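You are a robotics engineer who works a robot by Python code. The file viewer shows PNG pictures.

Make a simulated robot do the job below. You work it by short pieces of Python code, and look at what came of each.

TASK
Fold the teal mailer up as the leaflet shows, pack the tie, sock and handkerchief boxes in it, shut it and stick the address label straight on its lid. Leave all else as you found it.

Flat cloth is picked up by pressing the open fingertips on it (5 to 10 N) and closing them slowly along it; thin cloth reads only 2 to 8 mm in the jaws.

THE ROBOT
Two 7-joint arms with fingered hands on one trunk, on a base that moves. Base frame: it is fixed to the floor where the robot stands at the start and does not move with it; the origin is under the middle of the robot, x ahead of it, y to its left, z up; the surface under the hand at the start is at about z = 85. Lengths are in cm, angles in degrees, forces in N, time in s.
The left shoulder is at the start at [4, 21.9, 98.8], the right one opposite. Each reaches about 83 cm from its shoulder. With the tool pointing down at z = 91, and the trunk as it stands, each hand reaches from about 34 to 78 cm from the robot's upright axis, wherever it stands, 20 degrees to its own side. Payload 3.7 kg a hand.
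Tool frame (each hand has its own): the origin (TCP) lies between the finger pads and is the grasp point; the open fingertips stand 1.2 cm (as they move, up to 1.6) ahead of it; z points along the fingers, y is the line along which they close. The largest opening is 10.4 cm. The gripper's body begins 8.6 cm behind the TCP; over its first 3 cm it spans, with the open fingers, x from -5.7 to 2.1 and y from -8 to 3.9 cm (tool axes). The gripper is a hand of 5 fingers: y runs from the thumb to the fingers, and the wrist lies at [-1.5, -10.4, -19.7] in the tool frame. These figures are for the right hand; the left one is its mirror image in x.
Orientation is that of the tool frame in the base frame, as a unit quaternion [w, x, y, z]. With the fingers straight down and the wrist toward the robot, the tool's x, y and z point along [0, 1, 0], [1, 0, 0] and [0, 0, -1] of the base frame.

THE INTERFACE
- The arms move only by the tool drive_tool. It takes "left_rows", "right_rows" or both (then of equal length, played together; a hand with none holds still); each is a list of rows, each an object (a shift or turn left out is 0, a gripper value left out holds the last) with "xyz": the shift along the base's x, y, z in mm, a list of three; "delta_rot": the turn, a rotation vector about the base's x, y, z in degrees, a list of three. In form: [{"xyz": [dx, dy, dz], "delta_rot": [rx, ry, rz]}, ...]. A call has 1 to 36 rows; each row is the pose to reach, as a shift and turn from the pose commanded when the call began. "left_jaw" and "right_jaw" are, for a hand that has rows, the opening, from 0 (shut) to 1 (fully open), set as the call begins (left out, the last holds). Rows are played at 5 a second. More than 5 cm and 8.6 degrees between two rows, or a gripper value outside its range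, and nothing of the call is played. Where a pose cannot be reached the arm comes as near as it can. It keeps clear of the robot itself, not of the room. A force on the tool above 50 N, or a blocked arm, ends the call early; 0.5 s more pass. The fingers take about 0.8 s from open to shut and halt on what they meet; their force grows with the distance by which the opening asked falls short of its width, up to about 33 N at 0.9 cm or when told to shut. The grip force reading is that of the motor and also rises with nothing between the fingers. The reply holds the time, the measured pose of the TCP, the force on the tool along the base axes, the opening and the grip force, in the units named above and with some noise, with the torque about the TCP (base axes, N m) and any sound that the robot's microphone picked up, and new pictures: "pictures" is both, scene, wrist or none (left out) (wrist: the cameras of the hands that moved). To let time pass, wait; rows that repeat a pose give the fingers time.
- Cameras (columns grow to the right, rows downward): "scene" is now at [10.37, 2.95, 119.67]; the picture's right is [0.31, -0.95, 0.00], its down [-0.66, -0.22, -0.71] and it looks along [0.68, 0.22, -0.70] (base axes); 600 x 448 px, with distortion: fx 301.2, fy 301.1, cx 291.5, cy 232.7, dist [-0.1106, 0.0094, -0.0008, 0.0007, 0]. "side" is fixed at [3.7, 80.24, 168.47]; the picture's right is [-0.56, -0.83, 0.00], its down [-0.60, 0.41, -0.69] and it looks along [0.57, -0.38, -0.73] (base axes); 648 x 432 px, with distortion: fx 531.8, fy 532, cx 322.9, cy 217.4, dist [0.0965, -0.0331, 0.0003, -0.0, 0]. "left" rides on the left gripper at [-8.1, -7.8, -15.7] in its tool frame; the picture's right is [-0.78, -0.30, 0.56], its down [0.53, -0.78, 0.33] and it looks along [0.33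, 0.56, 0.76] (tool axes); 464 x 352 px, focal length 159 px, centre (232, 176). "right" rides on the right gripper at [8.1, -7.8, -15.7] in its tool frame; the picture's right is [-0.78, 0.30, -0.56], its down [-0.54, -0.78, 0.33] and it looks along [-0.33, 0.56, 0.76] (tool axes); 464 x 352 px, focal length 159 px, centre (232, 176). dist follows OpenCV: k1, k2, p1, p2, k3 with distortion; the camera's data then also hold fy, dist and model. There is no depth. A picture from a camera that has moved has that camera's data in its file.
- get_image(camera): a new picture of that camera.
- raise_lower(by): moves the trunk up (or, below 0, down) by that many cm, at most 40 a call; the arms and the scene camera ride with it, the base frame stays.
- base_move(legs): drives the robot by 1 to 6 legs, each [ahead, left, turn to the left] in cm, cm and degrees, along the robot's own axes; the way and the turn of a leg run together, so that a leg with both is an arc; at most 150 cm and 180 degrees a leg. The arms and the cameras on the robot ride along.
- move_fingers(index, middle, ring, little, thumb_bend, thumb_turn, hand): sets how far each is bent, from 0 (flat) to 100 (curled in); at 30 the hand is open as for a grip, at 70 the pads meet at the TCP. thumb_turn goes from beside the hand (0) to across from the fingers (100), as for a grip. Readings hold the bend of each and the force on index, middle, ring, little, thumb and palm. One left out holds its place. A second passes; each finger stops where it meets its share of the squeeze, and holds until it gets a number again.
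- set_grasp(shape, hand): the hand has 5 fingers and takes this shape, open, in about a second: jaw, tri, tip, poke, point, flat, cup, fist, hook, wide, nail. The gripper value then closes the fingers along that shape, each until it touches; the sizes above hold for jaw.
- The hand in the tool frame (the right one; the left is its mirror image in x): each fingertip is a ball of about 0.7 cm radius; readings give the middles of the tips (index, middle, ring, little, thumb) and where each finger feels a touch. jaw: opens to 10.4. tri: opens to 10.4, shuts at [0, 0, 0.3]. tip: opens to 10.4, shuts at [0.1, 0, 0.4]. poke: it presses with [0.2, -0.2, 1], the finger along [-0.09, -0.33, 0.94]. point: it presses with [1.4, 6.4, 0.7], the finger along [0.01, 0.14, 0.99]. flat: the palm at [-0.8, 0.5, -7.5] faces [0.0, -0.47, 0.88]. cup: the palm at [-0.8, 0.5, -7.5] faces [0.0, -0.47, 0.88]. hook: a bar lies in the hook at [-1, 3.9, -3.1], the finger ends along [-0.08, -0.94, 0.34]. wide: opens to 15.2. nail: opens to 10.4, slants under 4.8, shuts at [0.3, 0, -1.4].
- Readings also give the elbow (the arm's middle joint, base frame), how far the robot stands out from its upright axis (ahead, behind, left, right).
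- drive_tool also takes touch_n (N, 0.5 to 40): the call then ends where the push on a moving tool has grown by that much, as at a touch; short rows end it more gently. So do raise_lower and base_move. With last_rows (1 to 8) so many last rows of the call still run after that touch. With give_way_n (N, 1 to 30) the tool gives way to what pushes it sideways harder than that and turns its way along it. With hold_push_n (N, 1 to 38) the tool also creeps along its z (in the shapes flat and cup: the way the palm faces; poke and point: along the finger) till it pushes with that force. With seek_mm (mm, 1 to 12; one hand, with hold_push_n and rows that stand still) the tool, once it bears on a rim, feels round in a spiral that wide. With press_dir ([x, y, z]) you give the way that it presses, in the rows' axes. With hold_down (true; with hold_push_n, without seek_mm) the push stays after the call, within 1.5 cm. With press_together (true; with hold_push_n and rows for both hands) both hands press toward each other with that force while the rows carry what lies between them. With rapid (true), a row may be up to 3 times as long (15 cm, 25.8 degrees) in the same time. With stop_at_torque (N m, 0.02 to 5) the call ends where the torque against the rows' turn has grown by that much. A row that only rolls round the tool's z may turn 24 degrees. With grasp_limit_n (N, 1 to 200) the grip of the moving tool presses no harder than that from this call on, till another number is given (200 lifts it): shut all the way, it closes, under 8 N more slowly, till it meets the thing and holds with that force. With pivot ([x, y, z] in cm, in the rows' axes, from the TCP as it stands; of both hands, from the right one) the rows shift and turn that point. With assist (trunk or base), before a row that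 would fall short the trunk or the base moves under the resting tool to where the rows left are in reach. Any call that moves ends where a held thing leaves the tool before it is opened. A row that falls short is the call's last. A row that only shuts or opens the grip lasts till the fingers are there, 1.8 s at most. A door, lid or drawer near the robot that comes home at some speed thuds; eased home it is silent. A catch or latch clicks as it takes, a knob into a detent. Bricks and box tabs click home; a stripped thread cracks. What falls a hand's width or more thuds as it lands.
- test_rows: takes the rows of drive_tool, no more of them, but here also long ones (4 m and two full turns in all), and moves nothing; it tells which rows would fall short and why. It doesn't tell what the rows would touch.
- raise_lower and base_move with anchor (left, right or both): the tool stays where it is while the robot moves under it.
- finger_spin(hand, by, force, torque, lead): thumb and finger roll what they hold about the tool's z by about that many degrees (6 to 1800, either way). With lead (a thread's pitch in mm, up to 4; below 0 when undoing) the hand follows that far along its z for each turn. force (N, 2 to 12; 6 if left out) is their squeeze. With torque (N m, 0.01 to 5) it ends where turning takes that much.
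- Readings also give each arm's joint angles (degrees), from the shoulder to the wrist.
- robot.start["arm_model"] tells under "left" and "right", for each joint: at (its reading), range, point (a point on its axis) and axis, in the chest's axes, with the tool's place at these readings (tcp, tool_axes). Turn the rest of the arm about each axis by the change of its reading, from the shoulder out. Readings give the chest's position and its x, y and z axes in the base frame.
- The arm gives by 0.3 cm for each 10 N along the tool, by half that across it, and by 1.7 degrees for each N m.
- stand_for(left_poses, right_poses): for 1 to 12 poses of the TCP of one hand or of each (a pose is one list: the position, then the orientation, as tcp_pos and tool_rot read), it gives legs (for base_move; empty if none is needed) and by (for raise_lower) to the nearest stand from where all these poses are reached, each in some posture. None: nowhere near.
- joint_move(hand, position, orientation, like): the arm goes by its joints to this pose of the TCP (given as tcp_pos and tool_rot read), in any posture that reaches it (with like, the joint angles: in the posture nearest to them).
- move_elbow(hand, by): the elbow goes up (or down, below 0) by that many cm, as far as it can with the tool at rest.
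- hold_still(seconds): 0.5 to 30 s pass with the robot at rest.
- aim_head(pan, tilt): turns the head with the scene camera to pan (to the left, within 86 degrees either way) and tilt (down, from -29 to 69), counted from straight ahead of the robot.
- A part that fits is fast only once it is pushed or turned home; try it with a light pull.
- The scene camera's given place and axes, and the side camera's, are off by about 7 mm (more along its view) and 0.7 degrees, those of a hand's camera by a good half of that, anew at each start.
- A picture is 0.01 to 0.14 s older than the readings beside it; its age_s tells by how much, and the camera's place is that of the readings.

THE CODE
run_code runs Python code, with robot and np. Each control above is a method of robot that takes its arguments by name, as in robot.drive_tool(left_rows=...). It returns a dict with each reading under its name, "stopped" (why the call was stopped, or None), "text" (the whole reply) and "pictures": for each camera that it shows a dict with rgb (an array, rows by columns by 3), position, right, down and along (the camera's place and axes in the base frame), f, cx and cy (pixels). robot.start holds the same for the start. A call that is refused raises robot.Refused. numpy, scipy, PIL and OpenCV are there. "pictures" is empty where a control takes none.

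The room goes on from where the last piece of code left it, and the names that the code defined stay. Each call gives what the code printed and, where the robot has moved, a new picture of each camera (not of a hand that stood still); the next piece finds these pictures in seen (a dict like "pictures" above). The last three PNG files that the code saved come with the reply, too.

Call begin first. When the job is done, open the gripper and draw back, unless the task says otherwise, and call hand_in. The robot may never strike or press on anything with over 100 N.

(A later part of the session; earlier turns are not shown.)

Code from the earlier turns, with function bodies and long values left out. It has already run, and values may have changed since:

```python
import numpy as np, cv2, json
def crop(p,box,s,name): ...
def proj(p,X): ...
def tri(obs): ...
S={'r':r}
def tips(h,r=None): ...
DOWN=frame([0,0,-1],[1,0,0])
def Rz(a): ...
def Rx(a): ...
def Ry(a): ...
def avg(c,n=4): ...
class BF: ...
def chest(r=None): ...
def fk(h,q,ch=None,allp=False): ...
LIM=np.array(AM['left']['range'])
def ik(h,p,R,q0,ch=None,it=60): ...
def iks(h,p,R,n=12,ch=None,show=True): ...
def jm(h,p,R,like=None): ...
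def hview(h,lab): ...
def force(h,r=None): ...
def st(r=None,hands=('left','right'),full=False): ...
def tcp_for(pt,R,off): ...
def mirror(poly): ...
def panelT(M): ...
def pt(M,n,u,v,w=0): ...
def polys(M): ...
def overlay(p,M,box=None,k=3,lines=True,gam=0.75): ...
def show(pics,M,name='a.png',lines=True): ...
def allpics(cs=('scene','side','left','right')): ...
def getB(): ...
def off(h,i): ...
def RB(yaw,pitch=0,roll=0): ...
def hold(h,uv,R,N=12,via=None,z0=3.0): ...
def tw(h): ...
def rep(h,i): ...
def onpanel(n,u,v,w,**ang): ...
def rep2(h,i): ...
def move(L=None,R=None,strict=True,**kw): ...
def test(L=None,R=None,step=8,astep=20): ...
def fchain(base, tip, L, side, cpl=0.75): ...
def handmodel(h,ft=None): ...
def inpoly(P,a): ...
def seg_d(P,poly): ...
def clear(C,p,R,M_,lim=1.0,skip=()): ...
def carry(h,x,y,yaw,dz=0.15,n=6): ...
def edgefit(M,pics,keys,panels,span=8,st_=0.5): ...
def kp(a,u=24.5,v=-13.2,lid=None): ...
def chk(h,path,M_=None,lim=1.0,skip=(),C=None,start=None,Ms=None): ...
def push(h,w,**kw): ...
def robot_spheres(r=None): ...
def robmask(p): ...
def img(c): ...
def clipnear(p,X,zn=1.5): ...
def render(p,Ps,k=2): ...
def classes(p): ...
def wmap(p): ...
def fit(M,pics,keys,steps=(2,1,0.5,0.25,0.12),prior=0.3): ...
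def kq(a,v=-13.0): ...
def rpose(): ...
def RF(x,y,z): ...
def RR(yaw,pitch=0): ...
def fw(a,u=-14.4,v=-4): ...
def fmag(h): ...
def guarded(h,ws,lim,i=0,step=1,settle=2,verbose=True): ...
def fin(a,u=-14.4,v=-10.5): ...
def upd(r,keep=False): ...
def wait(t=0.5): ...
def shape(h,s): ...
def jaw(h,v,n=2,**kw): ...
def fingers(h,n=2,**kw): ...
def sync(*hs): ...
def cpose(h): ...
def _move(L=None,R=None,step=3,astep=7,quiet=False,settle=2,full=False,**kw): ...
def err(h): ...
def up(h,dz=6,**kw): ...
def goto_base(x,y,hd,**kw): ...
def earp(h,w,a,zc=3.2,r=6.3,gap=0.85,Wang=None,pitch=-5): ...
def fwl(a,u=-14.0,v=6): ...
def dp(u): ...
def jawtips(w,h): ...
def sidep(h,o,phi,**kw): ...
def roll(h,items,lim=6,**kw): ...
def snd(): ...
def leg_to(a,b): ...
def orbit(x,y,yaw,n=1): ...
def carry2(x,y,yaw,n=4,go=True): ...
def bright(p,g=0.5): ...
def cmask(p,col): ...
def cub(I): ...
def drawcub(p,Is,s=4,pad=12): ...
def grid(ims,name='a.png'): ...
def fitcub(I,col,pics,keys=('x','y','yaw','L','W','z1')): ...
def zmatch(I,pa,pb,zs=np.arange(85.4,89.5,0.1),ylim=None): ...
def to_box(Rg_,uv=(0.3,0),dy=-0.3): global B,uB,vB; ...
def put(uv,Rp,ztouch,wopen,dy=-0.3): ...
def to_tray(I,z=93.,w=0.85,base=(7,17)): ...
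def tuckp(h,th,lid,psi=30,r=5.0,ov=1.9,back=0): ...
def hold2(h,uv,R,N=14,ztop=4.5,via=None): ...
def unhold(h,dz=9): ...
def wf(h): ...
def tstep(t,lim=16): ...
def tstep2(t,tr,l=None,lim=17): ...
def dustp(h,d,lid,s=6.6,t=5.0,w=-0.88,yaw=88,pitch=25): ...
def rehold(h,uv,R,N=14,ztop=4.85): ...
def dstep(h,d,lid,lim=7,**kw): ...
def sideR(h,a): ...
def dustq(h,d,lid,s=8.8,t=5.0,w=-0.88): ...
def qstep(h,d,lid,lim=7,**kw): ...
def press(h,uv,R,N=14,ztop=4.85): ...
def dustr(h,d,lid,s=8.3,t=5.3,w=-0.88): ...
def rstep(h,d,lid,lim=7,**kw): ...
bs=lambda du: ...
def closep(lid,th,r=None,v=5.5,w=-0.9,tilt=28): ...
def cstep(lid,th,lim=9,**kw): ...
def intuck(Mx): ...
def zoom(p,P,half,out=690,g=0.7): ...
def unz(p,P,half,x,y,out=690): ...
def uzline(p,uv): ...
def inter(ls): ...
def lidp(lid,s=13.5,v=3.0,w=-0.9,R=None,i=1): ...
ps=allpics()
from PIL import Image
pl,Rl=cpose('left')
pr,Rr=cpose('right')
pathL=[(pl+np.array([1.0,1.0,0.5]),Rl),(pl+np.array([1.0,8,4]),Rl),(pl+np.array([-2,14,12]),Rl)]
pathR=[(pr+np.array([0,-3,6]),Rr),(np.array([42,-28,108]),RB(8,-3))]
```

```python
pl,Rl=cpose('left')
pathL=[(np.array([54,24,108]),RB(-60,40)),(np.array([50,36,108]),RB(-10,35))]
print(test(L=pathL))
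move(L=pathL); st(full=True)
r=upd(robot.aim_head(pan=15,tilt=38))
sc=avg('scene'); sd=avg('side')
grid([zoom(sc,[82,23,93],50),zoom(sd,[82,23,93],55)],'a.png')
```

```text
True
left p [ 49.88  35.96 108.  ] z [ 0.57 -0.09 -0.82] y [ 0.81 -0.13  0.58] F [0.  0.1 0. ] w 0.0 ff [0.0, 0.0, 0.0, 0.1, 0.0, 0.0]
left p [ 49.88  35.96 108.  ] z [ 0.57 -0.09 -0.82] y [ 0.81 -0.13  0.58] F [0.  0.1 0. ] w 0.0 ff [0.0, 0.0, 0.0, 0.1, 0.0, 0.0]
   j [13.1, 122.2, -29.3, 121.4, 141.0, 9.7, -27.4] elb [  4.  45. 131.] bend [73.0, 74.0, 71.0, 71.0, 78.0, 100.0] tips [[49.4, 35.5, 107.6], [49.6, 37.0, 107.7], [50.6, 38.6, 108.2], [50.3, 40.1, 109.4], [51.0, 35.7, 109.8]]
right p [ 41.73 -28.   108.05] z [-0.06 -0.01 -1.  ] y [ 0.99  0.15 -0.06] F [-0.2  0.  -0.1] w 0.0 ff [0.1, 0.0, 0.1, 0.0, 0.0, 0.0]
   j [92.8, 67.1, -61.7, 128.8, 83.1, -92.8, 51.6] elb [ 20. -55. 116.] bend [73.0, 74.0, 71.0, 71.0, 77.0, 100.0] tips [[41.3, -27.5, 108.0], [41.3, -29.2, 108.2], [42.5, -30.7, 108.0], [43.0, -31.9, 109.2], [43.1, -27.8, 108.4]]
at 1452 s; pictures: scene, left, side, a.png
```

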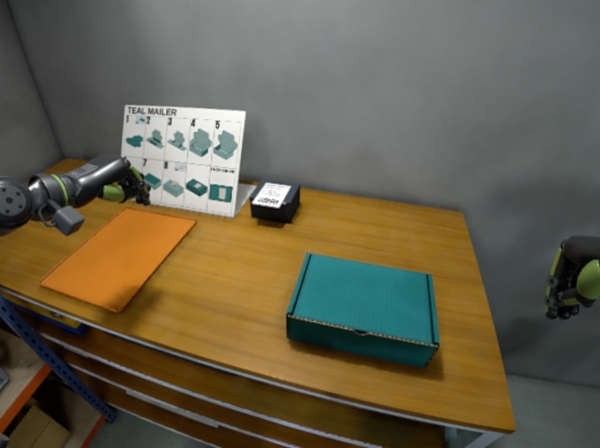

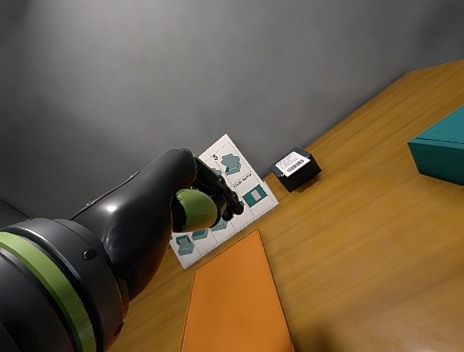

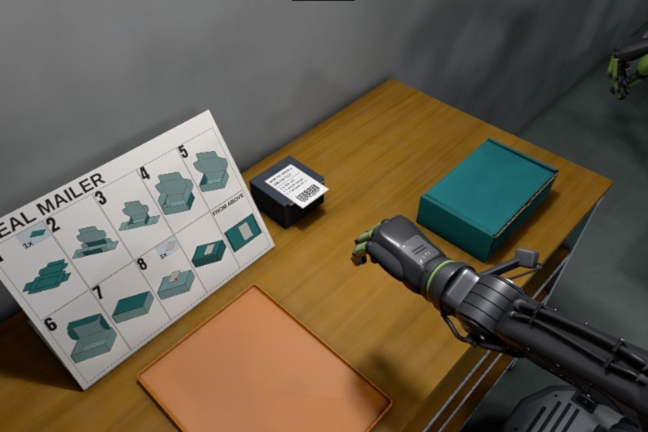

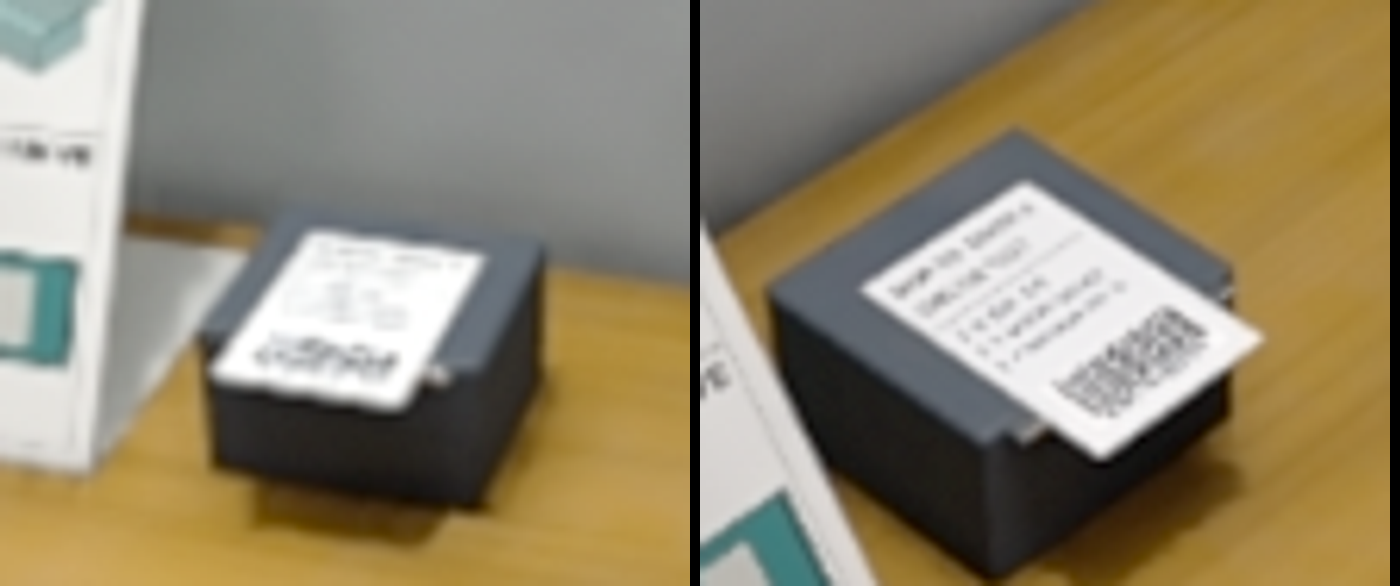

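```python
def unz(p,P,half,x,y,out=690):
    u,v=proj(p,np.array([P]))[0]; x0,y0,x1,y1=int(u-half),int(v-half*0.85),int(u+half),int(v+half*0.85)
    return x0+(x+0.5)*(x1-x0)/out-0.5, y0+(y+0.5)*(y1-y0)/int(out*0.85)-0.5
P0=[82,23,93]
A={'BL':(308,230),'BR':(488,255),'FR':(406,412),'FL':(207,378),'dFL':(200,333),'dFR':(483,376),'dBR':(548,243),'dFLb':(212,466)}
Bq={'BL':(860-700,288),'BR':(1026-700,180),'FR':(1266-700,340),'FL':(1100-700,462),'dFL':(985-700,447),'dFR':(1236-700,268),'dBR':(1016-700,127),'dFLb':(990-700,580)}
LC={}
for k in A:
    o=tri([(sc,*unz(sc,P0,50,*A[k])),(sd,*unz(sd,P0,55,*Bq[k]))]); print(k,o); LC[k]=o
```

```text
BL (array([87.35, 26.83, 92.57]), [0.015684140013767445, 0.015684140013775463])
BR (array([87.58, 18.91, 92.39]), [0.0783749530391218, 0.07837495303912788])
FR (array([76.12, 18.86, 92.01]), [0.034062821100382674, 0.03406282110037521])
FL (array([75.88, 26.87, 92.26]), [0.019056258244232526, 0.019056258244219706])
dFL (array([79.4 , 28.65, 91.85]), [0.026582380726201605, 0.026582380726174464])
dFR (array([79.48, 16.79, 91.85]), [0.009778968930446936, 0.009778968930444968])
dBR (array([90.17, 16.91, 91.96]), [0.017888506769746754, 0.017888506769768393])
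dFLb (array([79.56, 28.7 , 85.22]), [0.06931162508300161, 0.06931162508298776])
at 1452 s; pictures: none, as the robot has not moved
```

```python
pathL=[(np.array([62,44,102]),RB(0,35)),(np.array([67,47,98]),RB(5,35))]
ok=test(L=pathL); print(ok)
if ok:
    move(L=pathL); st(full=True)
    lf=avg('left',6)
    crop(lf,(0,0,464,352),2.5,'a.png')
```

```text
True
left p [67.02 47.18 98.13] z [ 0.57  0.05 -0.82] y [0.82 0.09 0.57] F [ 0.3 -0.1 -0.1] w 0.0 ff [0.0, 0.1, 0.0, 0.0, 0.0, 0.1]
left p [67.02 47.18 98.13] z [ 0.57  0.05 -0.82] y [0.82 0.09 0.57] F [ 0.3 -0.1 -0.1] w 0.0 ff [0.0, 0.1, 0.0, 0.0, 0.0, 0.1]
   j [-56.2, 120.8, 22.6, 76.4, 139.3, 12.7, -18.3] elb [ 21.  45. 122.] bend [73.0, 74.0, 71.0, 71.0, 78.0, 100.0] tips [[66.7, 46.6, 97.8], [66.5, 48.1, 97.8], [67.0, 49.9, 98.3], [66.4, 51.3, 99.4], [68.1, 47.2, 100.0]]
right p [ 41.71 -27.98 108.07] z [-0.06 -0.01 -1.  ] y [ 0.99  0.15 -0.06] F [0.2 0.1 0.2] w 0.0 ff [0.1, 0.0, 0.0, 0.0, 0.1, 0.0]
   j [95.4, 67.5, -64.2, 128.7, 83.9, -92.1, 51.8] elb [ 20. -55. 117.] bend [73.0, 74.0, 71.0, 71.0, 77.0, 100.0] tips [[41.3, -27.4, 108.0], [41.3, -29.1, 108.2], [42.5, -30.7, 108.0], [43.0, -31.9, 109.2], [43.1, -27.8, 108.5]]
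at 1455 s; pictures: scene, left, side, a.png
```

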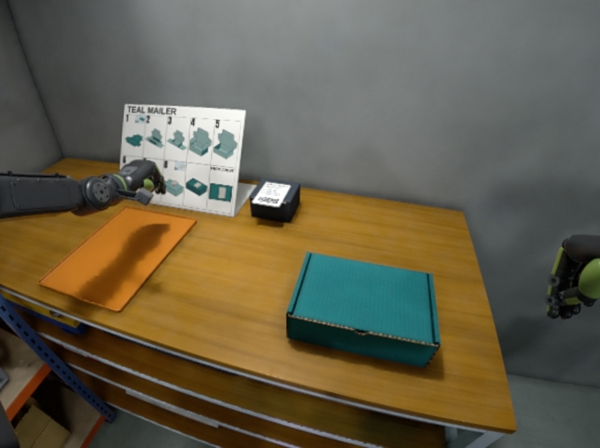

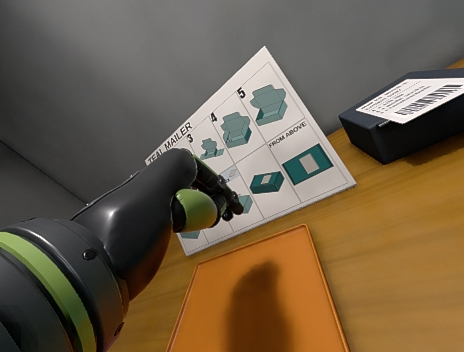

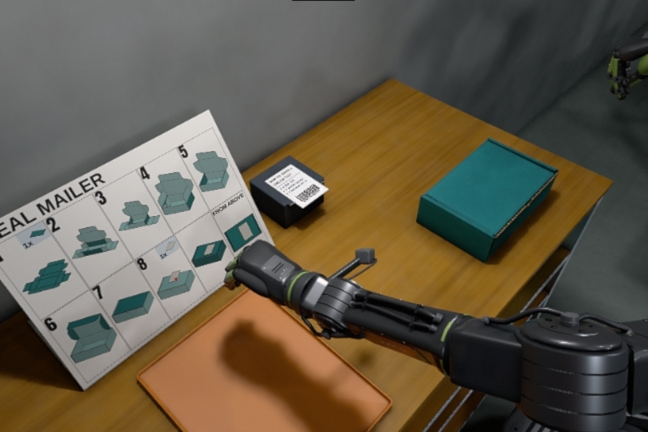

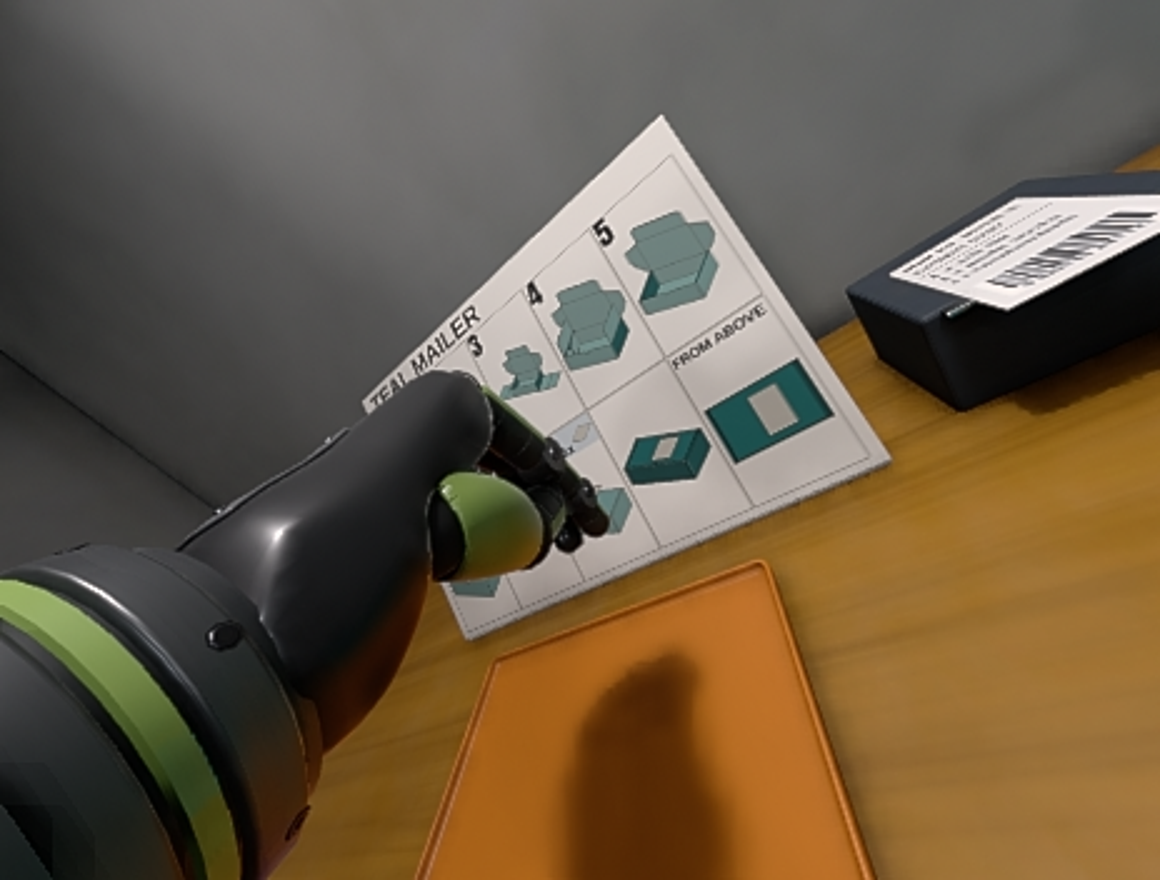

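```python
def rect(rgb,pts,W=514,H=332,m=70):
    dst=np.float32([[m,m],[m+W,m],[m+W,m+H],[m,m+H]])
    Hm=cv2.getPerspectiveTransform(np.float32(pts),dst)
    return cv2.warpPerspective(np.ascontiguousarray(rgb).astype(np.uint8),Hm,(W+2*m,H+2*m),flags=cv2.INTER_CUBIC)
f=lambda pts,s:[((x+0.5)/s-0.5,(y+0.5)/s-0.5) for x,y in pts]
r1=rect(lf['rgb'],f([(705,413),(797,358),(834,414),(736,464)],2.5))
r2=rect(S['leaf1']['rgb'],f([(637,178),(740,122),(750,180),(654,229)],2))
r3=rect(S['leaf2']['rgb'],f([(737,178),(849,121),(865,177),(755,227)],2))
grid([r1,r2,r3,zoom(lf,[77.5,42,91],50)],'a.png')
for r_ in (r1,r2,r3):
    g=r_[...,0].astype(float)
    row=g[200:270].mean(0); col=g[:,340:400].mean(1)
    def edges(a):
        th=(a.max()*0.5+np.percentile(a,20)*0.5); s=np.sign(a-th); return np.where(s[1:]!=s[:-1])[0]
    print(edges(row),edges(col))
```

```text
[  2  66 294 436 584] [ 59 123 343 404]
[  4  61 280 425 584] [ 63 127 339 399]
[  8  64 287 431 583] [ 66 128 339 399]
at 1455 s; pictures: a.png
```

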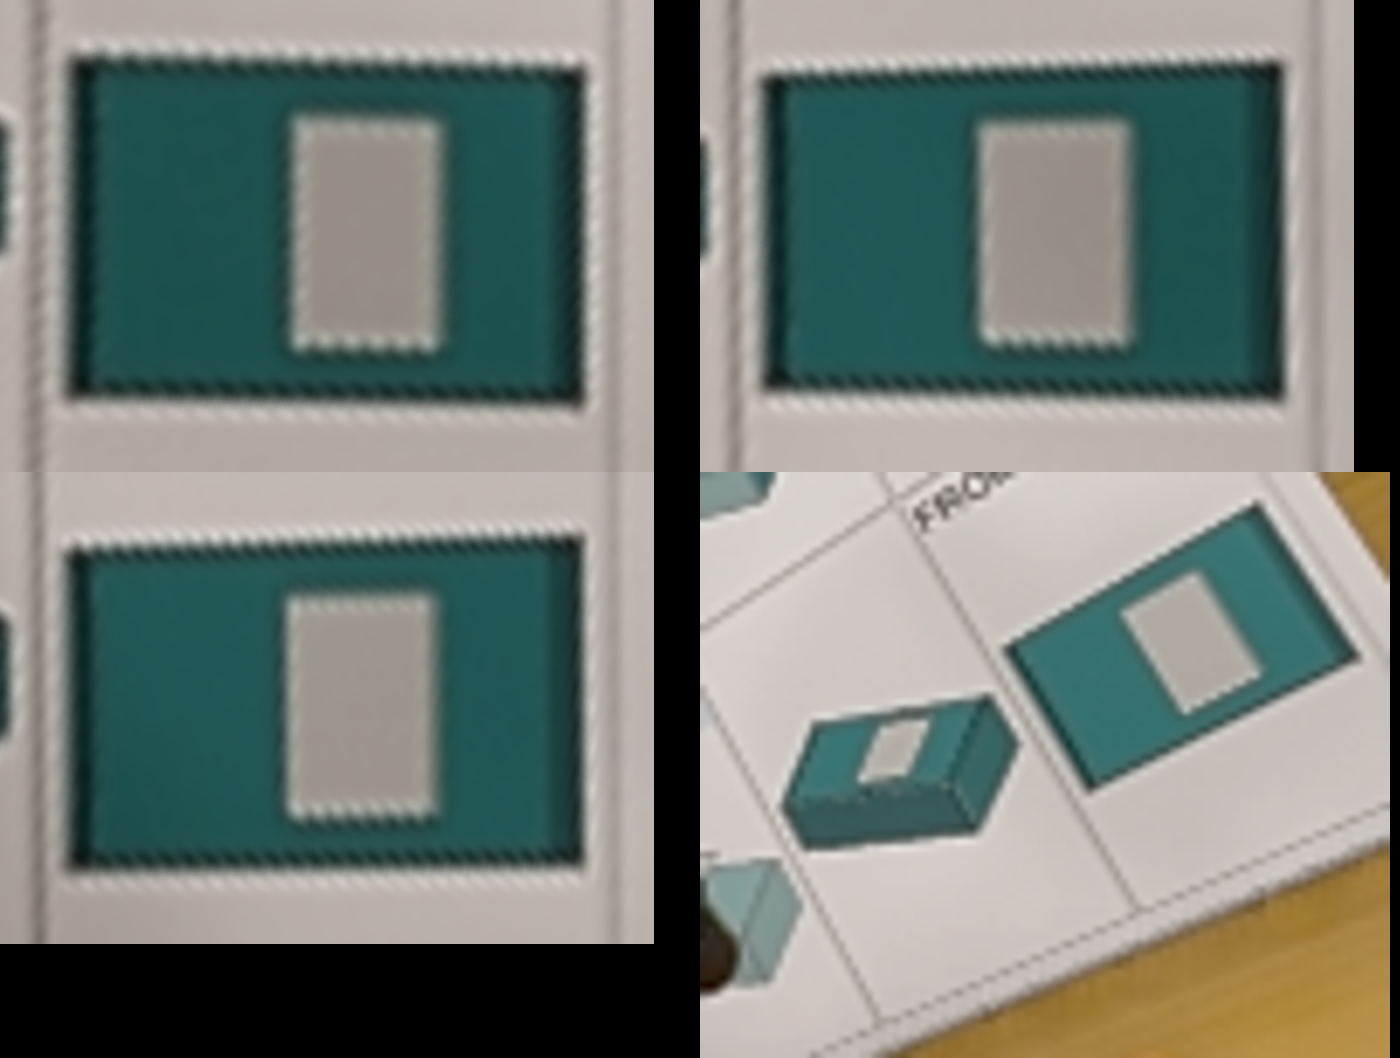

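```python
RW=lambda yaw,pitch,roll=0: Rz(yaw)*DOWN*Rx(-pitch)*Ry(roll)
pathL=[(np.array([62,38,102]),RW(0,42)),(np.array([66,23,100]),RW(0,52))]
print(test(L=pathL))
print(test(L=pathL+[(np.array([70,23,93]),RW(0,60)),(np.array([77.5,23,92.2]),RW(0,60))]))
```

```text
True
left hand would fall short: row 5, 6, 7 (row 5: joint 1, 2 at its end (1 is at the shoulder); short by 0.9 cm and 1.0 degrees; another posture of the arm reaches the last pose; with assist the robot looks for a place from which the rows are in reach)
left fingertips at the last pose, as now bent (base frame): [[70.8, 38.4, 91.7], [70.2, 39.9, 91.8], [70.3, 41.7, 92.5], [69.1, 42.9, 93.3], [71.0, 38.9, 94.4]]
False
at 1455 s; pictures: scene, side
```

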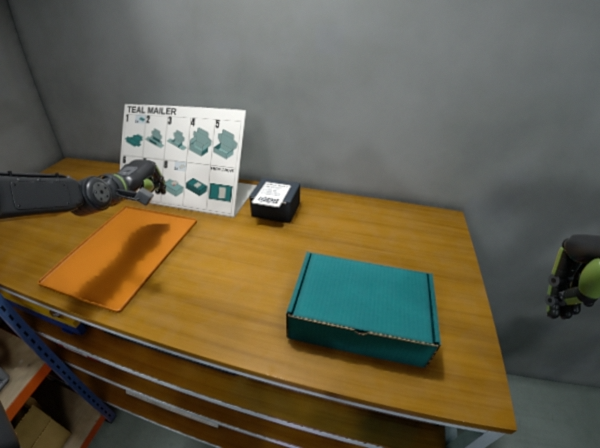

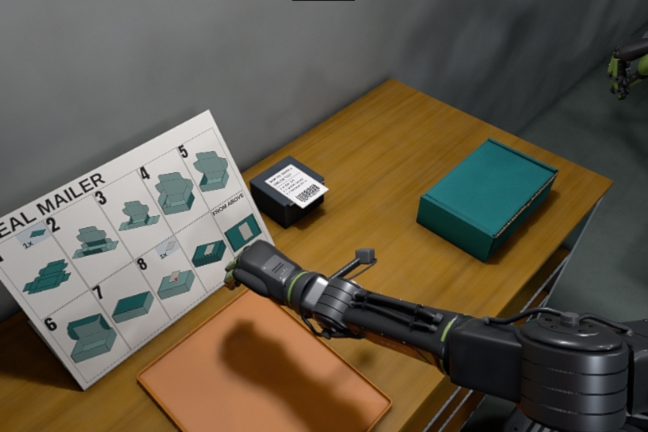

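```python
rng=np.random.default_rng(0)
def postures(h,p,R,n=30,ch=None):
    out=[]
    for i in range(n):
        q0=rng.uniform(LIM[:,0],LIM[:,1]); q,e=ik(h,p,R,q0,ch)
        if e<0.1 and not any(np.abs(q-o).max()<15 for o in out):
            out.append(q); pts=fk(h,q,ch,True)[2]; print(np.round(q).astype(int),'elb',np.round(pts[3]),'wr',np.round(pts[5]),np.round(pts[6]))
    return out
o=postures('left',np.array([77.5,23,92.2]),RW(0,58))
print()
o2=postures('left',np.array([64,25,102]),RW(0,50))
```

```text
[ 43 -12  38  65  58 -27 -88] elb [29. 12. 93.] wr [55. 25. 94.] [61. 25. 94.]
[  39   -6   25   65 -120   20  102] elb [28. 15. 91.] wr [55. 24. 94.] [61. 25. 94.]
[ 44  29 -41  65 120  18 -74] elb [27. 32. 95.] wr [55. 25. 94.] [61. 25. 94.]
[ 41  25 -30  65 -59 -13  95] elb [26. 30. 93.] wr [55. 24. 94.] [61. 25. 94.]
[ 56  36 -67  64 -56 -30 123] elb [ 29.  35. 100.] wr [55. 24. 94.] [61. 25. 94.]
[ 63  38 -82  65 127  35 -50] elb [ 30.  36. 103.] wr [55. 25. 94.] [61. 25. 94.]
[ 36   8   1  65  44  -7 -37] elb [26. 22. 90.] wr [55. 25. 94.] [61. 25. 94.]
[ 48  32 -50  65 -60 -22 112] elb [27. 33. 97.] wr [55. 24. 94.] [61. 25. 94.]
[ 37  17 -16  65 -38  -7  61] elb [26. 27. 91.] wr [55. 24. 94.] [61. 25. 94.]

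[ 36  55 -35 111  -2 -42  64] elb [ 19.  43. 100.] wr [ 42.  26. 107.] [ 48.  27. 106.]
[ 24  12   8 111  17 -49  -4] elb [20. 25. 87.] wr [ 42.  26. 107.] [ 48.  27. 106.]
[-54 133  24 111 161  56 -38] elb [ 25.  40. 126.] wr [ 42.  27. 107.] [ 48.  27. 106.]
[ 70  66 -81 111 -12 -45  95] elb [ 20.  46. 110.] wr [ 42.  26. 107.] [ 48.  27. 106.]
[-58 128  31 111 -19 -54 134] elb [ 24.  42. 124.] wr [ 42.  26. 107.] [ 48.  27. 106.]
[  32  -12   28  111 -161   58  143] elb [24. 12. 89.] wr [ 42.  27. 107.] [ 48.  27. 106.]
at 1455 s; pictures: none, as the robot has not moved
```

```python
pathL=[(np.array([60,42,106]),RW(0,38)),(np.array([54,30,112]),RW(0,42))]
if test(L=pathL):
    move(L=pathL); st(full=True,hands=('left',))
qc=np.array(S['r']['left_joints']) if 'left_joints' in S['r'] else None
print([k for k in S['r'].keys()])
for q0 in ([70,66,-81,111,-12,-45,95],[70,66,-81,111,160,45,-85]):
    for P_,R_ in [([54,30,112],RW(0,42)),([60,26,108],RW(0,45)),([77.5,23,92.2],RW(0,58)),([49,-7,96],RW(0,55))]:
        q,e=ik('left',np.array(P_),R_,q0); print(P_,np.round(q),round(e,2),np.round(fk('left',q,None,True)[2][3]))
```

```text
left p [ 54.13  30.02 112.14] z [ 0.67 -0.   -0.74] y [0.74 0.01 0.67] F [-0.2 -0.5 -0.2] w 0.0 ff [0.0, 0.0, 0.0, 0.0, 0.0, 0.0]
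left p [ 54.13  30.02 112.14] z [ 0.67 -0.   -0.74] y [0.74 0.01 0.67] F [-0.2 -0.5 -0.2] w 0.0 ff [0.0, 0.0, 0.0, 0.0, 0.0, 0.0]
   j [-7.8, 141.2, -11.1, 127.7, 164.4, 36.2, -26.2] elb [ 11.  38. 138.] bend [73.0, 74.0, 71.0, 71.0, 78.0, 100.0] tips [[53.8, 29.4, 111.7], [53.7, 31.0, 111.8], [54.4, 32.7, 112.3], [53.7, 34.2, 113.4], [55.0, 29.9, 114.1]]
['stopped', 'text', 'time', 'left_tcp_pos', 'left_tool_rot', 'left_wrist_force', 'left_mean force', 'left_torque', 'left_grip_width', 'left_finger_force', 'left_shape', 'left_bend', 'left_finger forces', 'left_fingertips', 'left_joint angles', 'left_elbow', 'right_tcp_pos', 'right_tool_rot', 'right_wrist_force', 'right_mean force', 'right_torque', 'right_grip_width', 'right_finger_force', 'right_shape', 'right_bend', 'right_finger forces', 'right_fingertips', 'right_joint angles', 'right_elbow', "left joints allow a turn about the tool's z of", 'trunk travel left (down, up)', 'robot x, y, heading', 'stands out', 'chest position', 'chest axes', 'head pan, tilt', 'pictures']
[54, 30, 112] [ 77.  86. -65. 128.  31. -46.  65.] 0.0 [ 10.  49. 115.]
[60, 26, 108] [ 68.  72. -65. 120.  13. -49.  74.] 0.0 [ 17.  47. 111.]
[77.5, 23, 92.2] [ 42.  27. -35.  65. -61. -16. 102.] 0.0 [27. 31. 94.]
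[49, -7, 96] [ 18.   5. -60. 118. -59. -72.  57.] 0.0 [17. 18. 85.]
[54, 30, 112] [  92.   89.  -79.  139.  163.   54. -108.] 21.59 [  9.  49. 115.]
[60, 26, 108] [ 116.   72. -120.  123.  163.   48.  -85.] 10.39 [ 17.  47. 119.]
[77.5, 23, 92.2] [ 47.  32. -49.  65. 120.  22. -67.] 0.0 [27. 33. 97.]
[49, -7, 96] [  19.    5.  -60.  118.  121.   72. -123.] 0.0 [17. 19. 85.]
at 1457 s; pictures: scene, left, side
```

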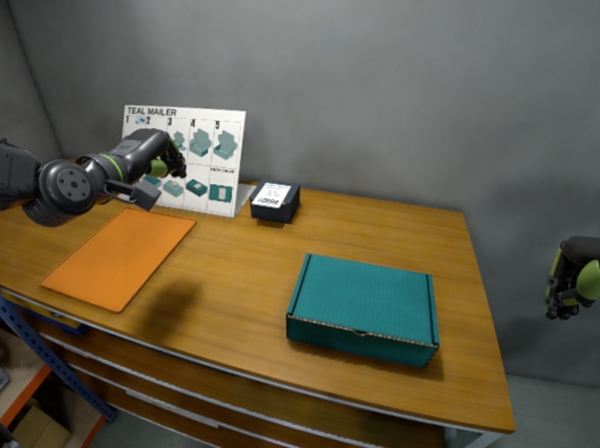

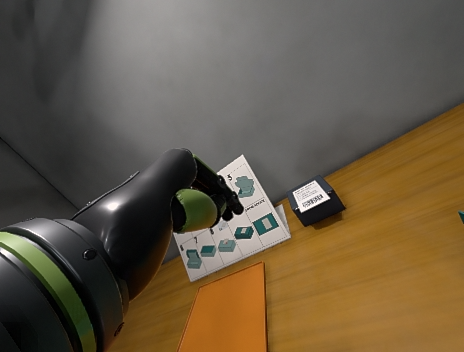

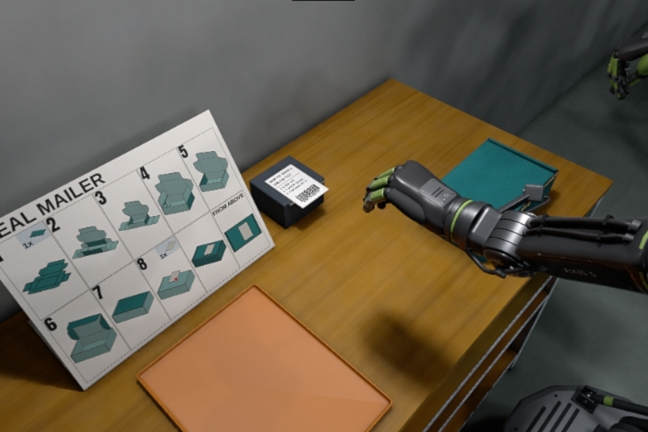

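```python
qc=np.array(S['r']['left_joint angles'],float)
Pt,Rt=np.array([54,30,116]),RW(0,42)
qt,e=ik('left',Pt,Rt,[70,75,-70,125,25,-46,70]); print(np.round(qt),e)
for t in np.linspace(0,1,9):
    q=qc+(qt-qc)*t; p,Rm,pts,_=fk('left',q,None,True); print(np.round(p),np.round(pts[3]),np.round(pts[5]))
```

```text
[ 78.  84. -58. 126.  42. -50.  57.] 9.822605973142698e-15
[ 54.  30. 112.] [ 12.  38. 139.] [ 33.  31. 120.]
[ 52.  29. 114.] [  7.  41. 137.] [ 31.  34. 121.]
[ 50.  29. 114.] [  4.  43. 133.] [ 30.  36. 122.]
[ 48.  29. 113.] [  2.  46. 129.] [ 29.  38. 121.]
[ 47.  28. 112.] [  1.  47. 125.] [ 29.  38. 121.]
[ 47.  29. 111.] [  2.  48. 121.] [ 29.  38. 121.]
[ 49.  29. 110.] [  4.  49. 118.] [ 30.  36. 121.]
[ 51.  30. 112.] [  7.  49. 116.] [ 32.  34. 122.]
[ 54.  30. 116.] [ 11.  49. 115.] [ 33.  31. 124.]
at 1457 s; pictures: none, as the robot has not moved
```

```python
jm('left',Pt,Rt,like=qt); sync('left')
shape('left','tri')
for w in (0.4,0.25,0.1,0.0):
    r=jaw('left',w,4,grasp_limit_n=200); print(w,r['left_fingertips'],r['left_bend'],r['left_grip_width'])
shape('left','tip')
for w in (0.25,0.1,0.0):
    r=jaw('left',w,4); print(w,r['left_fingertips'],r['left_bend'],r['left_grip_width'])
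shape('left','jaw')
```

```text
left p [ 54.02  30.05 115.98] z [ 0.67 -0.   -0.74] y [ 0.74 -0.    0.67] F [-0.1  0.2 -0.6] w 0.0 ff [0.0, 0.0, 0.0, 0.0, 0.0, 0.1]
   j [64.5, 82.9, -44.1, 126.1, 40.8, -52.0, 56.0] elb [ 12.  49. 114.] bend [73.0, 74.0, 71.0, 71.0, 78.0, 100.0] tips [[53.7, 29.5, 115.6], [53.6, 31.0, 115.7], [54.3, 32.8, 116.2], [53.6, 34.2, 117.3], [54.8, 30.0, 117.9]]
0.4 [[-0.98, 2.8, 0.46], [0.86, 2.77, 0.43], [2.48, -0.74, -5.58], [3.7, -0.8, -6.23], [0.02, -2.81, 0.3]] [54.0, 54.0, 95.0, 96.0, 55.0, 100.0] 4.15
0.25 [[-0.93, 2.06, 0.37], [0.85, 1.97, 0.33], [2.48, -0.74, -5.58], [3.55, -0.88, -6.24], [0.01, -1.98, 0.39]] [60.0, 60.0, 95.0, 96.0, 61.0, 100.0] 2.51
0.1 [[-0.88, 1.09, 0.39], [0.88, 1.23, 0.37], [2.48, -0.74, -5.58], [3.61, -0.78, -6.09], [-0.02, -1.26, 0.29]] [66.0, 66.0, 95.0, 96.0, 66.0, 100.0] 0.95
0.0 [[-0.84, 0.21, 0.29], [0.98, -0.05, 0.18], [2.38, -0.73, -6.18], [3.59, -0.78, -6.77], [-0.01, 0.08, 0.06]] [71.0, 72.0, 100.0, 100.0, 73.0, 100.0] 0.0
0.25 [[-0.07, 1.95, 0.45], [0.94, -0.4, -4.74], [2.58, -0.71, -5.44], [3.62, -0.8, -6.15], [0.03, -2.05, 0.33]] [60.0, 93.0, 95.0, 96.0, 59.0, 100.0] 2.7
0.1 [[-0.01, 1.17, 0.41], [0.9, -0.32, -4.71], [2.58, -0.71, -5.44], [3.55, -0.73, -6.06], [0.04, -1.25, 0.37]] [66.0, 93.0, 95.0, 96.0, 66.0, 100.0] 1.26
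0.0 [[-0.5, -1.6, -0.75], [0.88, -0.08, -5.45], [2.55, -0.68, -6.19], [3.69, -0.76, -6.7], [0.53, 1.11, -0.52]] [78.0, 97.0, 99.0, 100.0, 77.0, 100.0] 0.0
at 1478 s; pictures: scene, left, side
```

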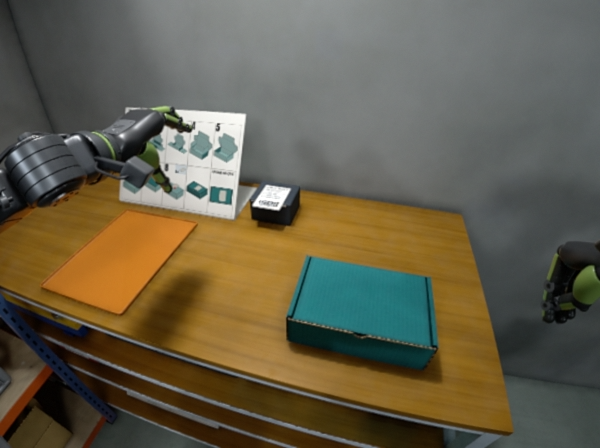

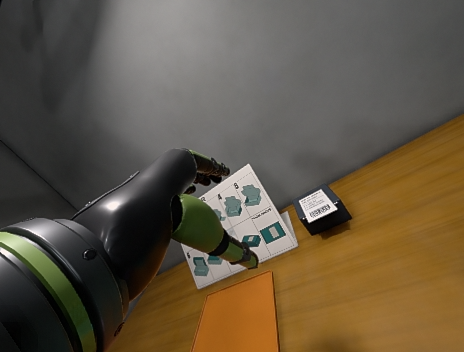

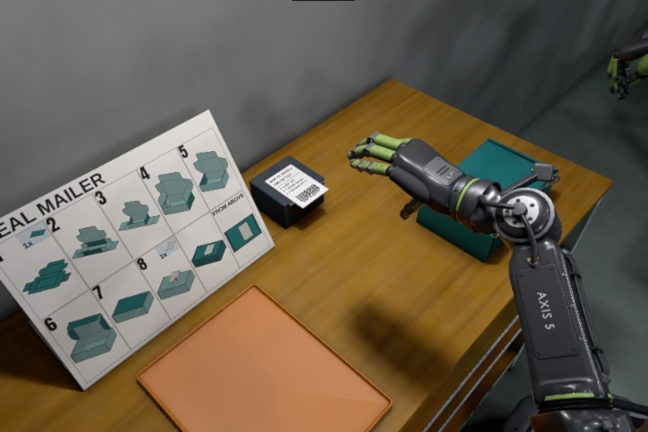

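```python
shape('left','tri')
for fi,th in [(60,30),(70,35),(75,40),(80,45),(85,45),(60,50),(60,55),(60,60)]:
    print(fi,th,end=' '); r=fingers('left',2,index=fi,middle=fi,thumb_bend=th)
```

```text
60 30 [[-0.58, 1.99, 0.45], [1.12, 2.09, 0.37], [2.51, -0.7, -5.4], [3.58, -0.76, -6.03], [-0.09, -5.87, 0.2]] [60.0, 60.0, 94.0, 95.0, 33.0, 97.0]
70 35 [[-0.63, 0.82, 0.42], [1.13, 0.68, 0.44], [2.51, -0.7, -5.4], [3.58, -0.76, -6.03], [-0.22, -5.32, 0.28]] [70.0, 70.0, 94.0, 95.0, 37.0, 98.0]
75 40 [[-0.56, -0.35, -0.37], [1.0, -0.27, -0.49], [2.51, -0.7, -5.4], [3.58, -0.76, -6.03], [-0.29, -4.67, 0.32]] [75.0, 75.0, 94.0, 95.0, 45.0, 99.0]
80 45 [[-0.46, -1.13, -1.39], [1.02, -0.99, -1.76], [2.51, -0.7, -5.4], [3.58, -0.76, -6.03], [-0.47, -4.16, 0.27]] [80.0, 80.0, 94.0, 95.0, 55.0, 98.0]
85 45 [[-0.41, -1.59, -2.58], [0.9, -1.38, -2.72], [2.51, -0.7, -5.4], [3.58, -0.76, -6.03], [-0.47, -4.16, 0.27]] [85.0, 85.0, 94.0, 95.0, 40.0, 100.0]
60 50 [[-0.61, 2.07, 0.41], [1.09, 1.97, 0.37], [2.51, -0.7, -5.4], [3.58, -0.76, -6.03], [-0.43, -3.48, 0.24]] [60.0, 60.0, 94.0, 95.0, 55.0, 98.0]
60 55 [[-0.61, 2.07, 0.41], [1.09, 1.97, 0.37], [2.51, -0.7, -5.4], [3.58, -0.76, -6.03], [-0.57, -2.82, 0.33]] [60.0, 60.0, 94.0, 95.0, 55.0, 98.0]
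60 60 [[-0.61, 2.07, 0.41], [1.09, 1.97, 0.37], [2.51, -0.7, -5.4], [3.58, -0.76, -6.03], [-0.62, -2.21, 0.35]] [60.0, 60.0, 94.0, 95.0, 60.0, 98.0]
at 1494 s; pictures: scene, left, side
```

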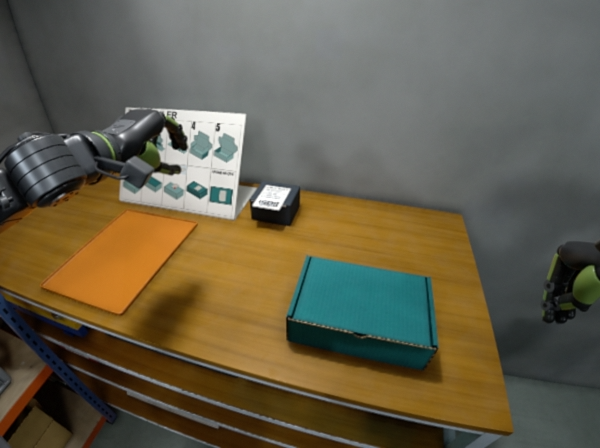

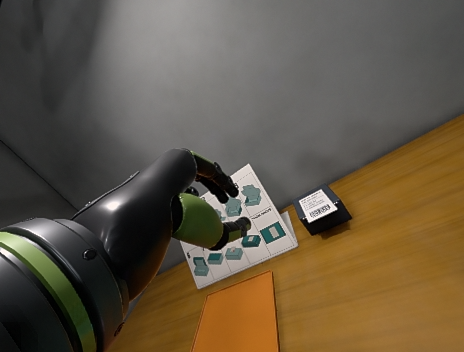

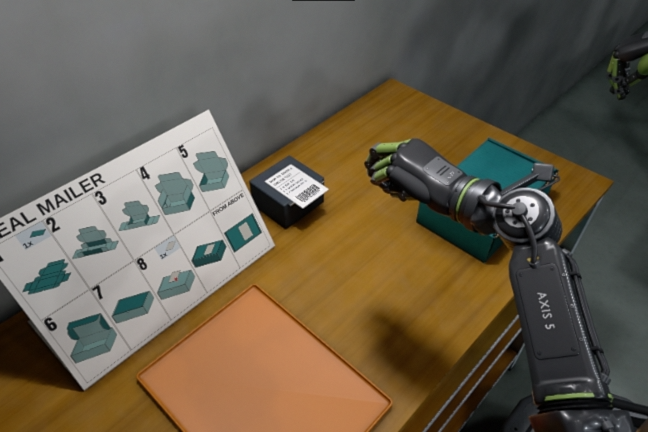

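```python
shape('left','tri'); jaw('left',0.32,4)
Rg=RW(0,61)
pathL=[(np.array([62,25,106]),RW(0,50)),(np.array([68,22.9,97]),RW(0,57))]
fullp=pathL+[(np.array([71,22.9,92.4]),Rg),(np.array([77.5,22.9,92.35]),Rg)]
print(test(L=fullp))
move(L=pathL); st(full=True,hands=('left',))
```

```text
True
left p [68.04 22.79 97.02] z [ 0.84 -0.   -0.55] y [0.55 0.   0.84] F [-0.2  0.  -0.1] w 3.28 ff [0.0, 0.0, 0.1, 0.0, 0.0, 0.0]
left p [68.04 22.79 97.02] z [ 0.84 -0.   -0.55] y [0.55 0.   0.84] F [-0.2  0.  -0.1] w 3.28 ff [0.0, 0.0, 0.1, 0.0, 0.0, 0.0]
   j [37.1, 47.1, -46.1, 97.4, -33.9, -35.1, 88.9] elb [21. 40. 98.] bend [57.0, 57.0, 95.0, 96.0, 57.0, 100.0] tips [[69.7, 22.0, 98.8], [69.7, 23.7, 98.9], [63.0, 25.3, 99.4], [62.5, 26.5, 99.7], [66.9, 22.8, 94.8]]
at 1500 s; pictures: scene, left, side
```

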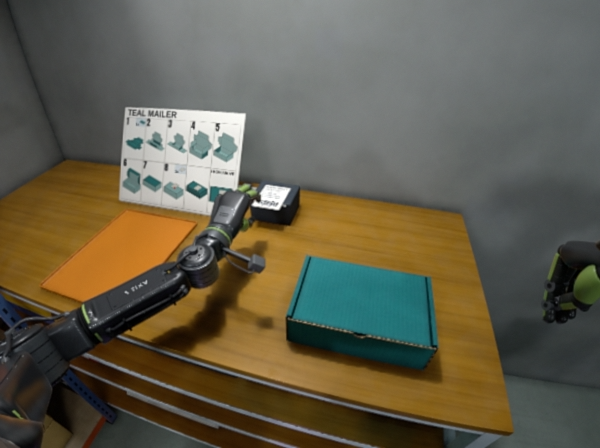

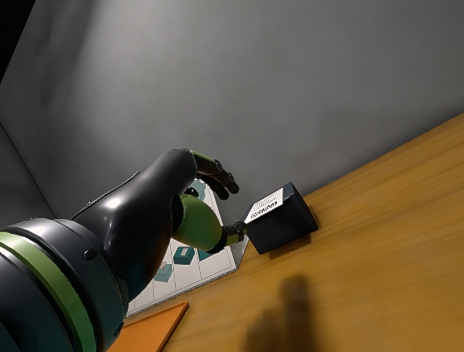

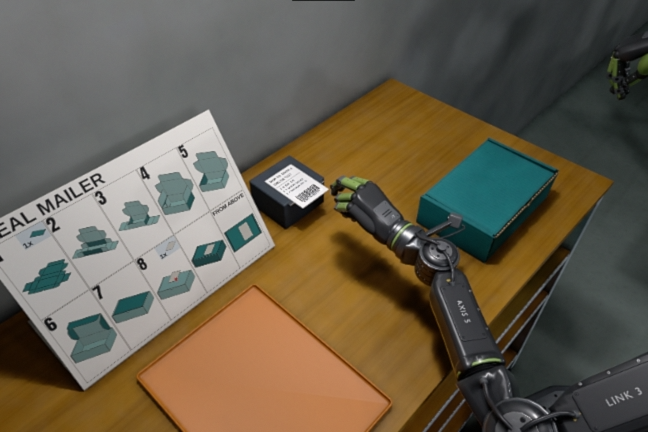

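```python
upd(robot.move_elbow(hand='left',by=4)); sync('left')
move(L=[(np.array([72,22.9,92.4]),Rg)],step=1.5,touch_n=4); sync('left'); st(full=True,hands=('left',))
lf=avg('left',4)
LAB=np.array([[87.35,26.83,92.3],[87.55,18.9,92.3],[76.1,18.87,92.15],[75.9,26.85,92.15]])
def ovl(p,P,half,polys,out=690,g=0.8,pts=()):
    im=zoom(p,P,half,out,g).copy(); u,v=proj(p,np.array([P]))[0]; x0,y0,x1,y1=int(u-half),int(v-half*0.85),int(u+half),int(v+half*0.85)
    T=lambda X:np.c_[(proj(p,np.array(X))[:,0]-x0+0.5)*out/(x1-x0)-0.5,(proj(p,np.array(X))[:,1]-y0+0.5)*int(out*0.85)/(y1-y0)-0.5]
    for Q in polys: cv2.polylines(im,[np.round(T(Q)).astype(np.int32)],True,(255,0,0),1)
    for X in pts:
        c=T([X])[0]; cv2.circle(im,(int(c[0]),int(c[1])),4,(255,255,0),-1)
    return im
sd=avg('side',3)
grid([ovl(lf,[77,22.9,92],60,[LAB],pts=tips('left')),ovl(sd,[77,22.9,92],60,[LAB],pts=tips('left'))],'a.png')
```

```text
left p [71.8  23.05 92.32] z [ 0.87  0.01 -0.49] y [ 0.49 -0.    0.87] F [ 0.6  0.1 -0.3] w 3.28 ff [0.1, 0.0, 0.0, 0.1, 0.0, 0.0]
left p [71.81 23.06 92.34] z [ 0.87  0.01 -0.49] y [ 0.49 -0.    0.87] F [ 0.1 -0.1  0. ] w 3.28 ff [0.1, 0.0, 0.1, 0.1, 0.0, 0.0]
   j [45.1, 43.0, -61.3, 80.7, -57.9, -36.1, 118.0] elb [24. 38. 99.] bend [57.0, 57.0, 95.0, 96.0, 57.0, 100.0] tips [[73.3, 22.3, 94.2], [73.3, 23.9, 94.3], [66.6, 25.5, 94.4], [66.1, 26.7, 94.6], [70.8, 23.1, 90.1]]
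at 1506 s; pictures: scene, left, side, a.png
```

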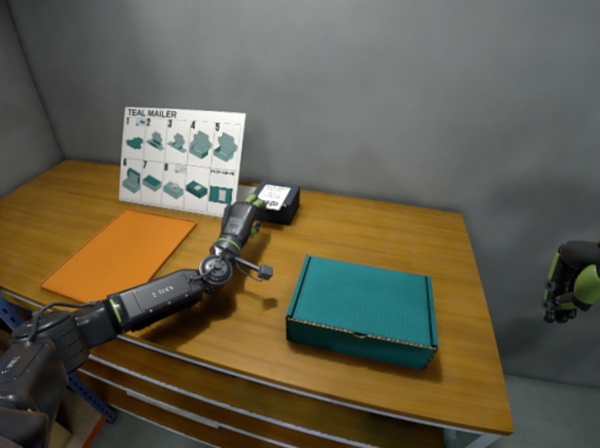

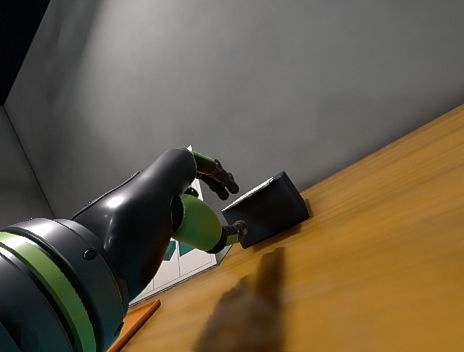

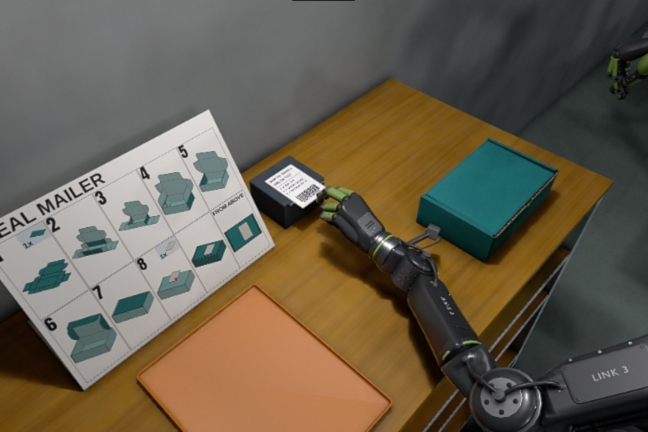

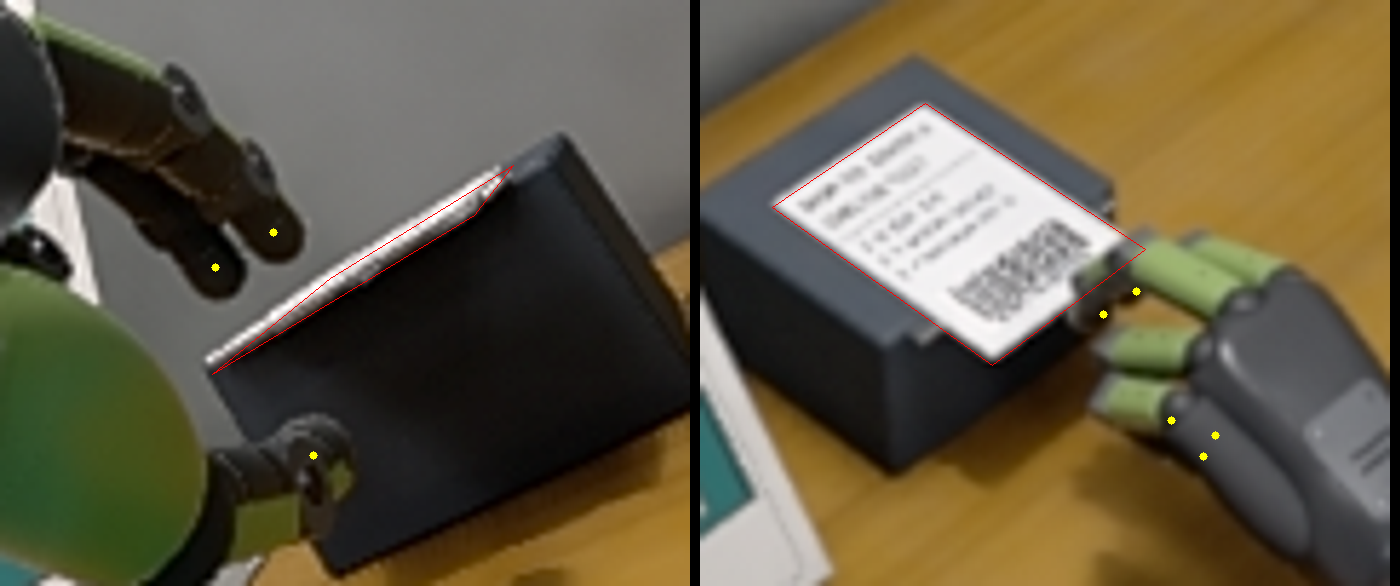

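```python
move(L=[(np.array([77.4,22.85,92.55]),Rg)],step=1.0,touch_n=3); st(full=True,hands=('left',))
lf=avg('left',4); sd=avg('side',3); sc=avg('scene',3)
grid([ovl(lf,[77,22.9,92],60,[LAB],pts=tips('left')),ovl(sd,[77,22.9,92],50,[LAB],pts=tips('left')),ovl(sc,[77,22.9,92],50,[LAB],pts=tips('left'))],'a.png')
```

```text
left p [77.57 22.62 92.52] z [ 0.88 -0.   -0.48] y [0.48 0.   0.88] F [ 0.1 -0.1 -0.4] w 3.28 ff [0.0, 0.0, 0.1, 0.1, 0.0, 0.1]
left p [77.57 22.62 92.52] z [ 0.88 -0.   -0.48] y [0.48 0.   0.88] F [ 0.1 -0.1 -0.4] w 3.28 ff [0.0, 0.0, 0.1, 0.1, 0.0, 0.1]
   j [50.8, 33.8, -60.0, 63.3, -67.7, -29.3, 127.2] elb [28. 34. 99.] bend [57.0, 57.0, 95.0, 96.0, 57.0, 100.0] tips [[79.1, 21.8, 94.4], [79.1, 23.5, 94.5], [72.4, 25.1, 94.5], [71.9, 26.3, 94.7], [76.6, 22.6, 90.3]]
at 1509 s; pictures: scene, left, side, a.png
```

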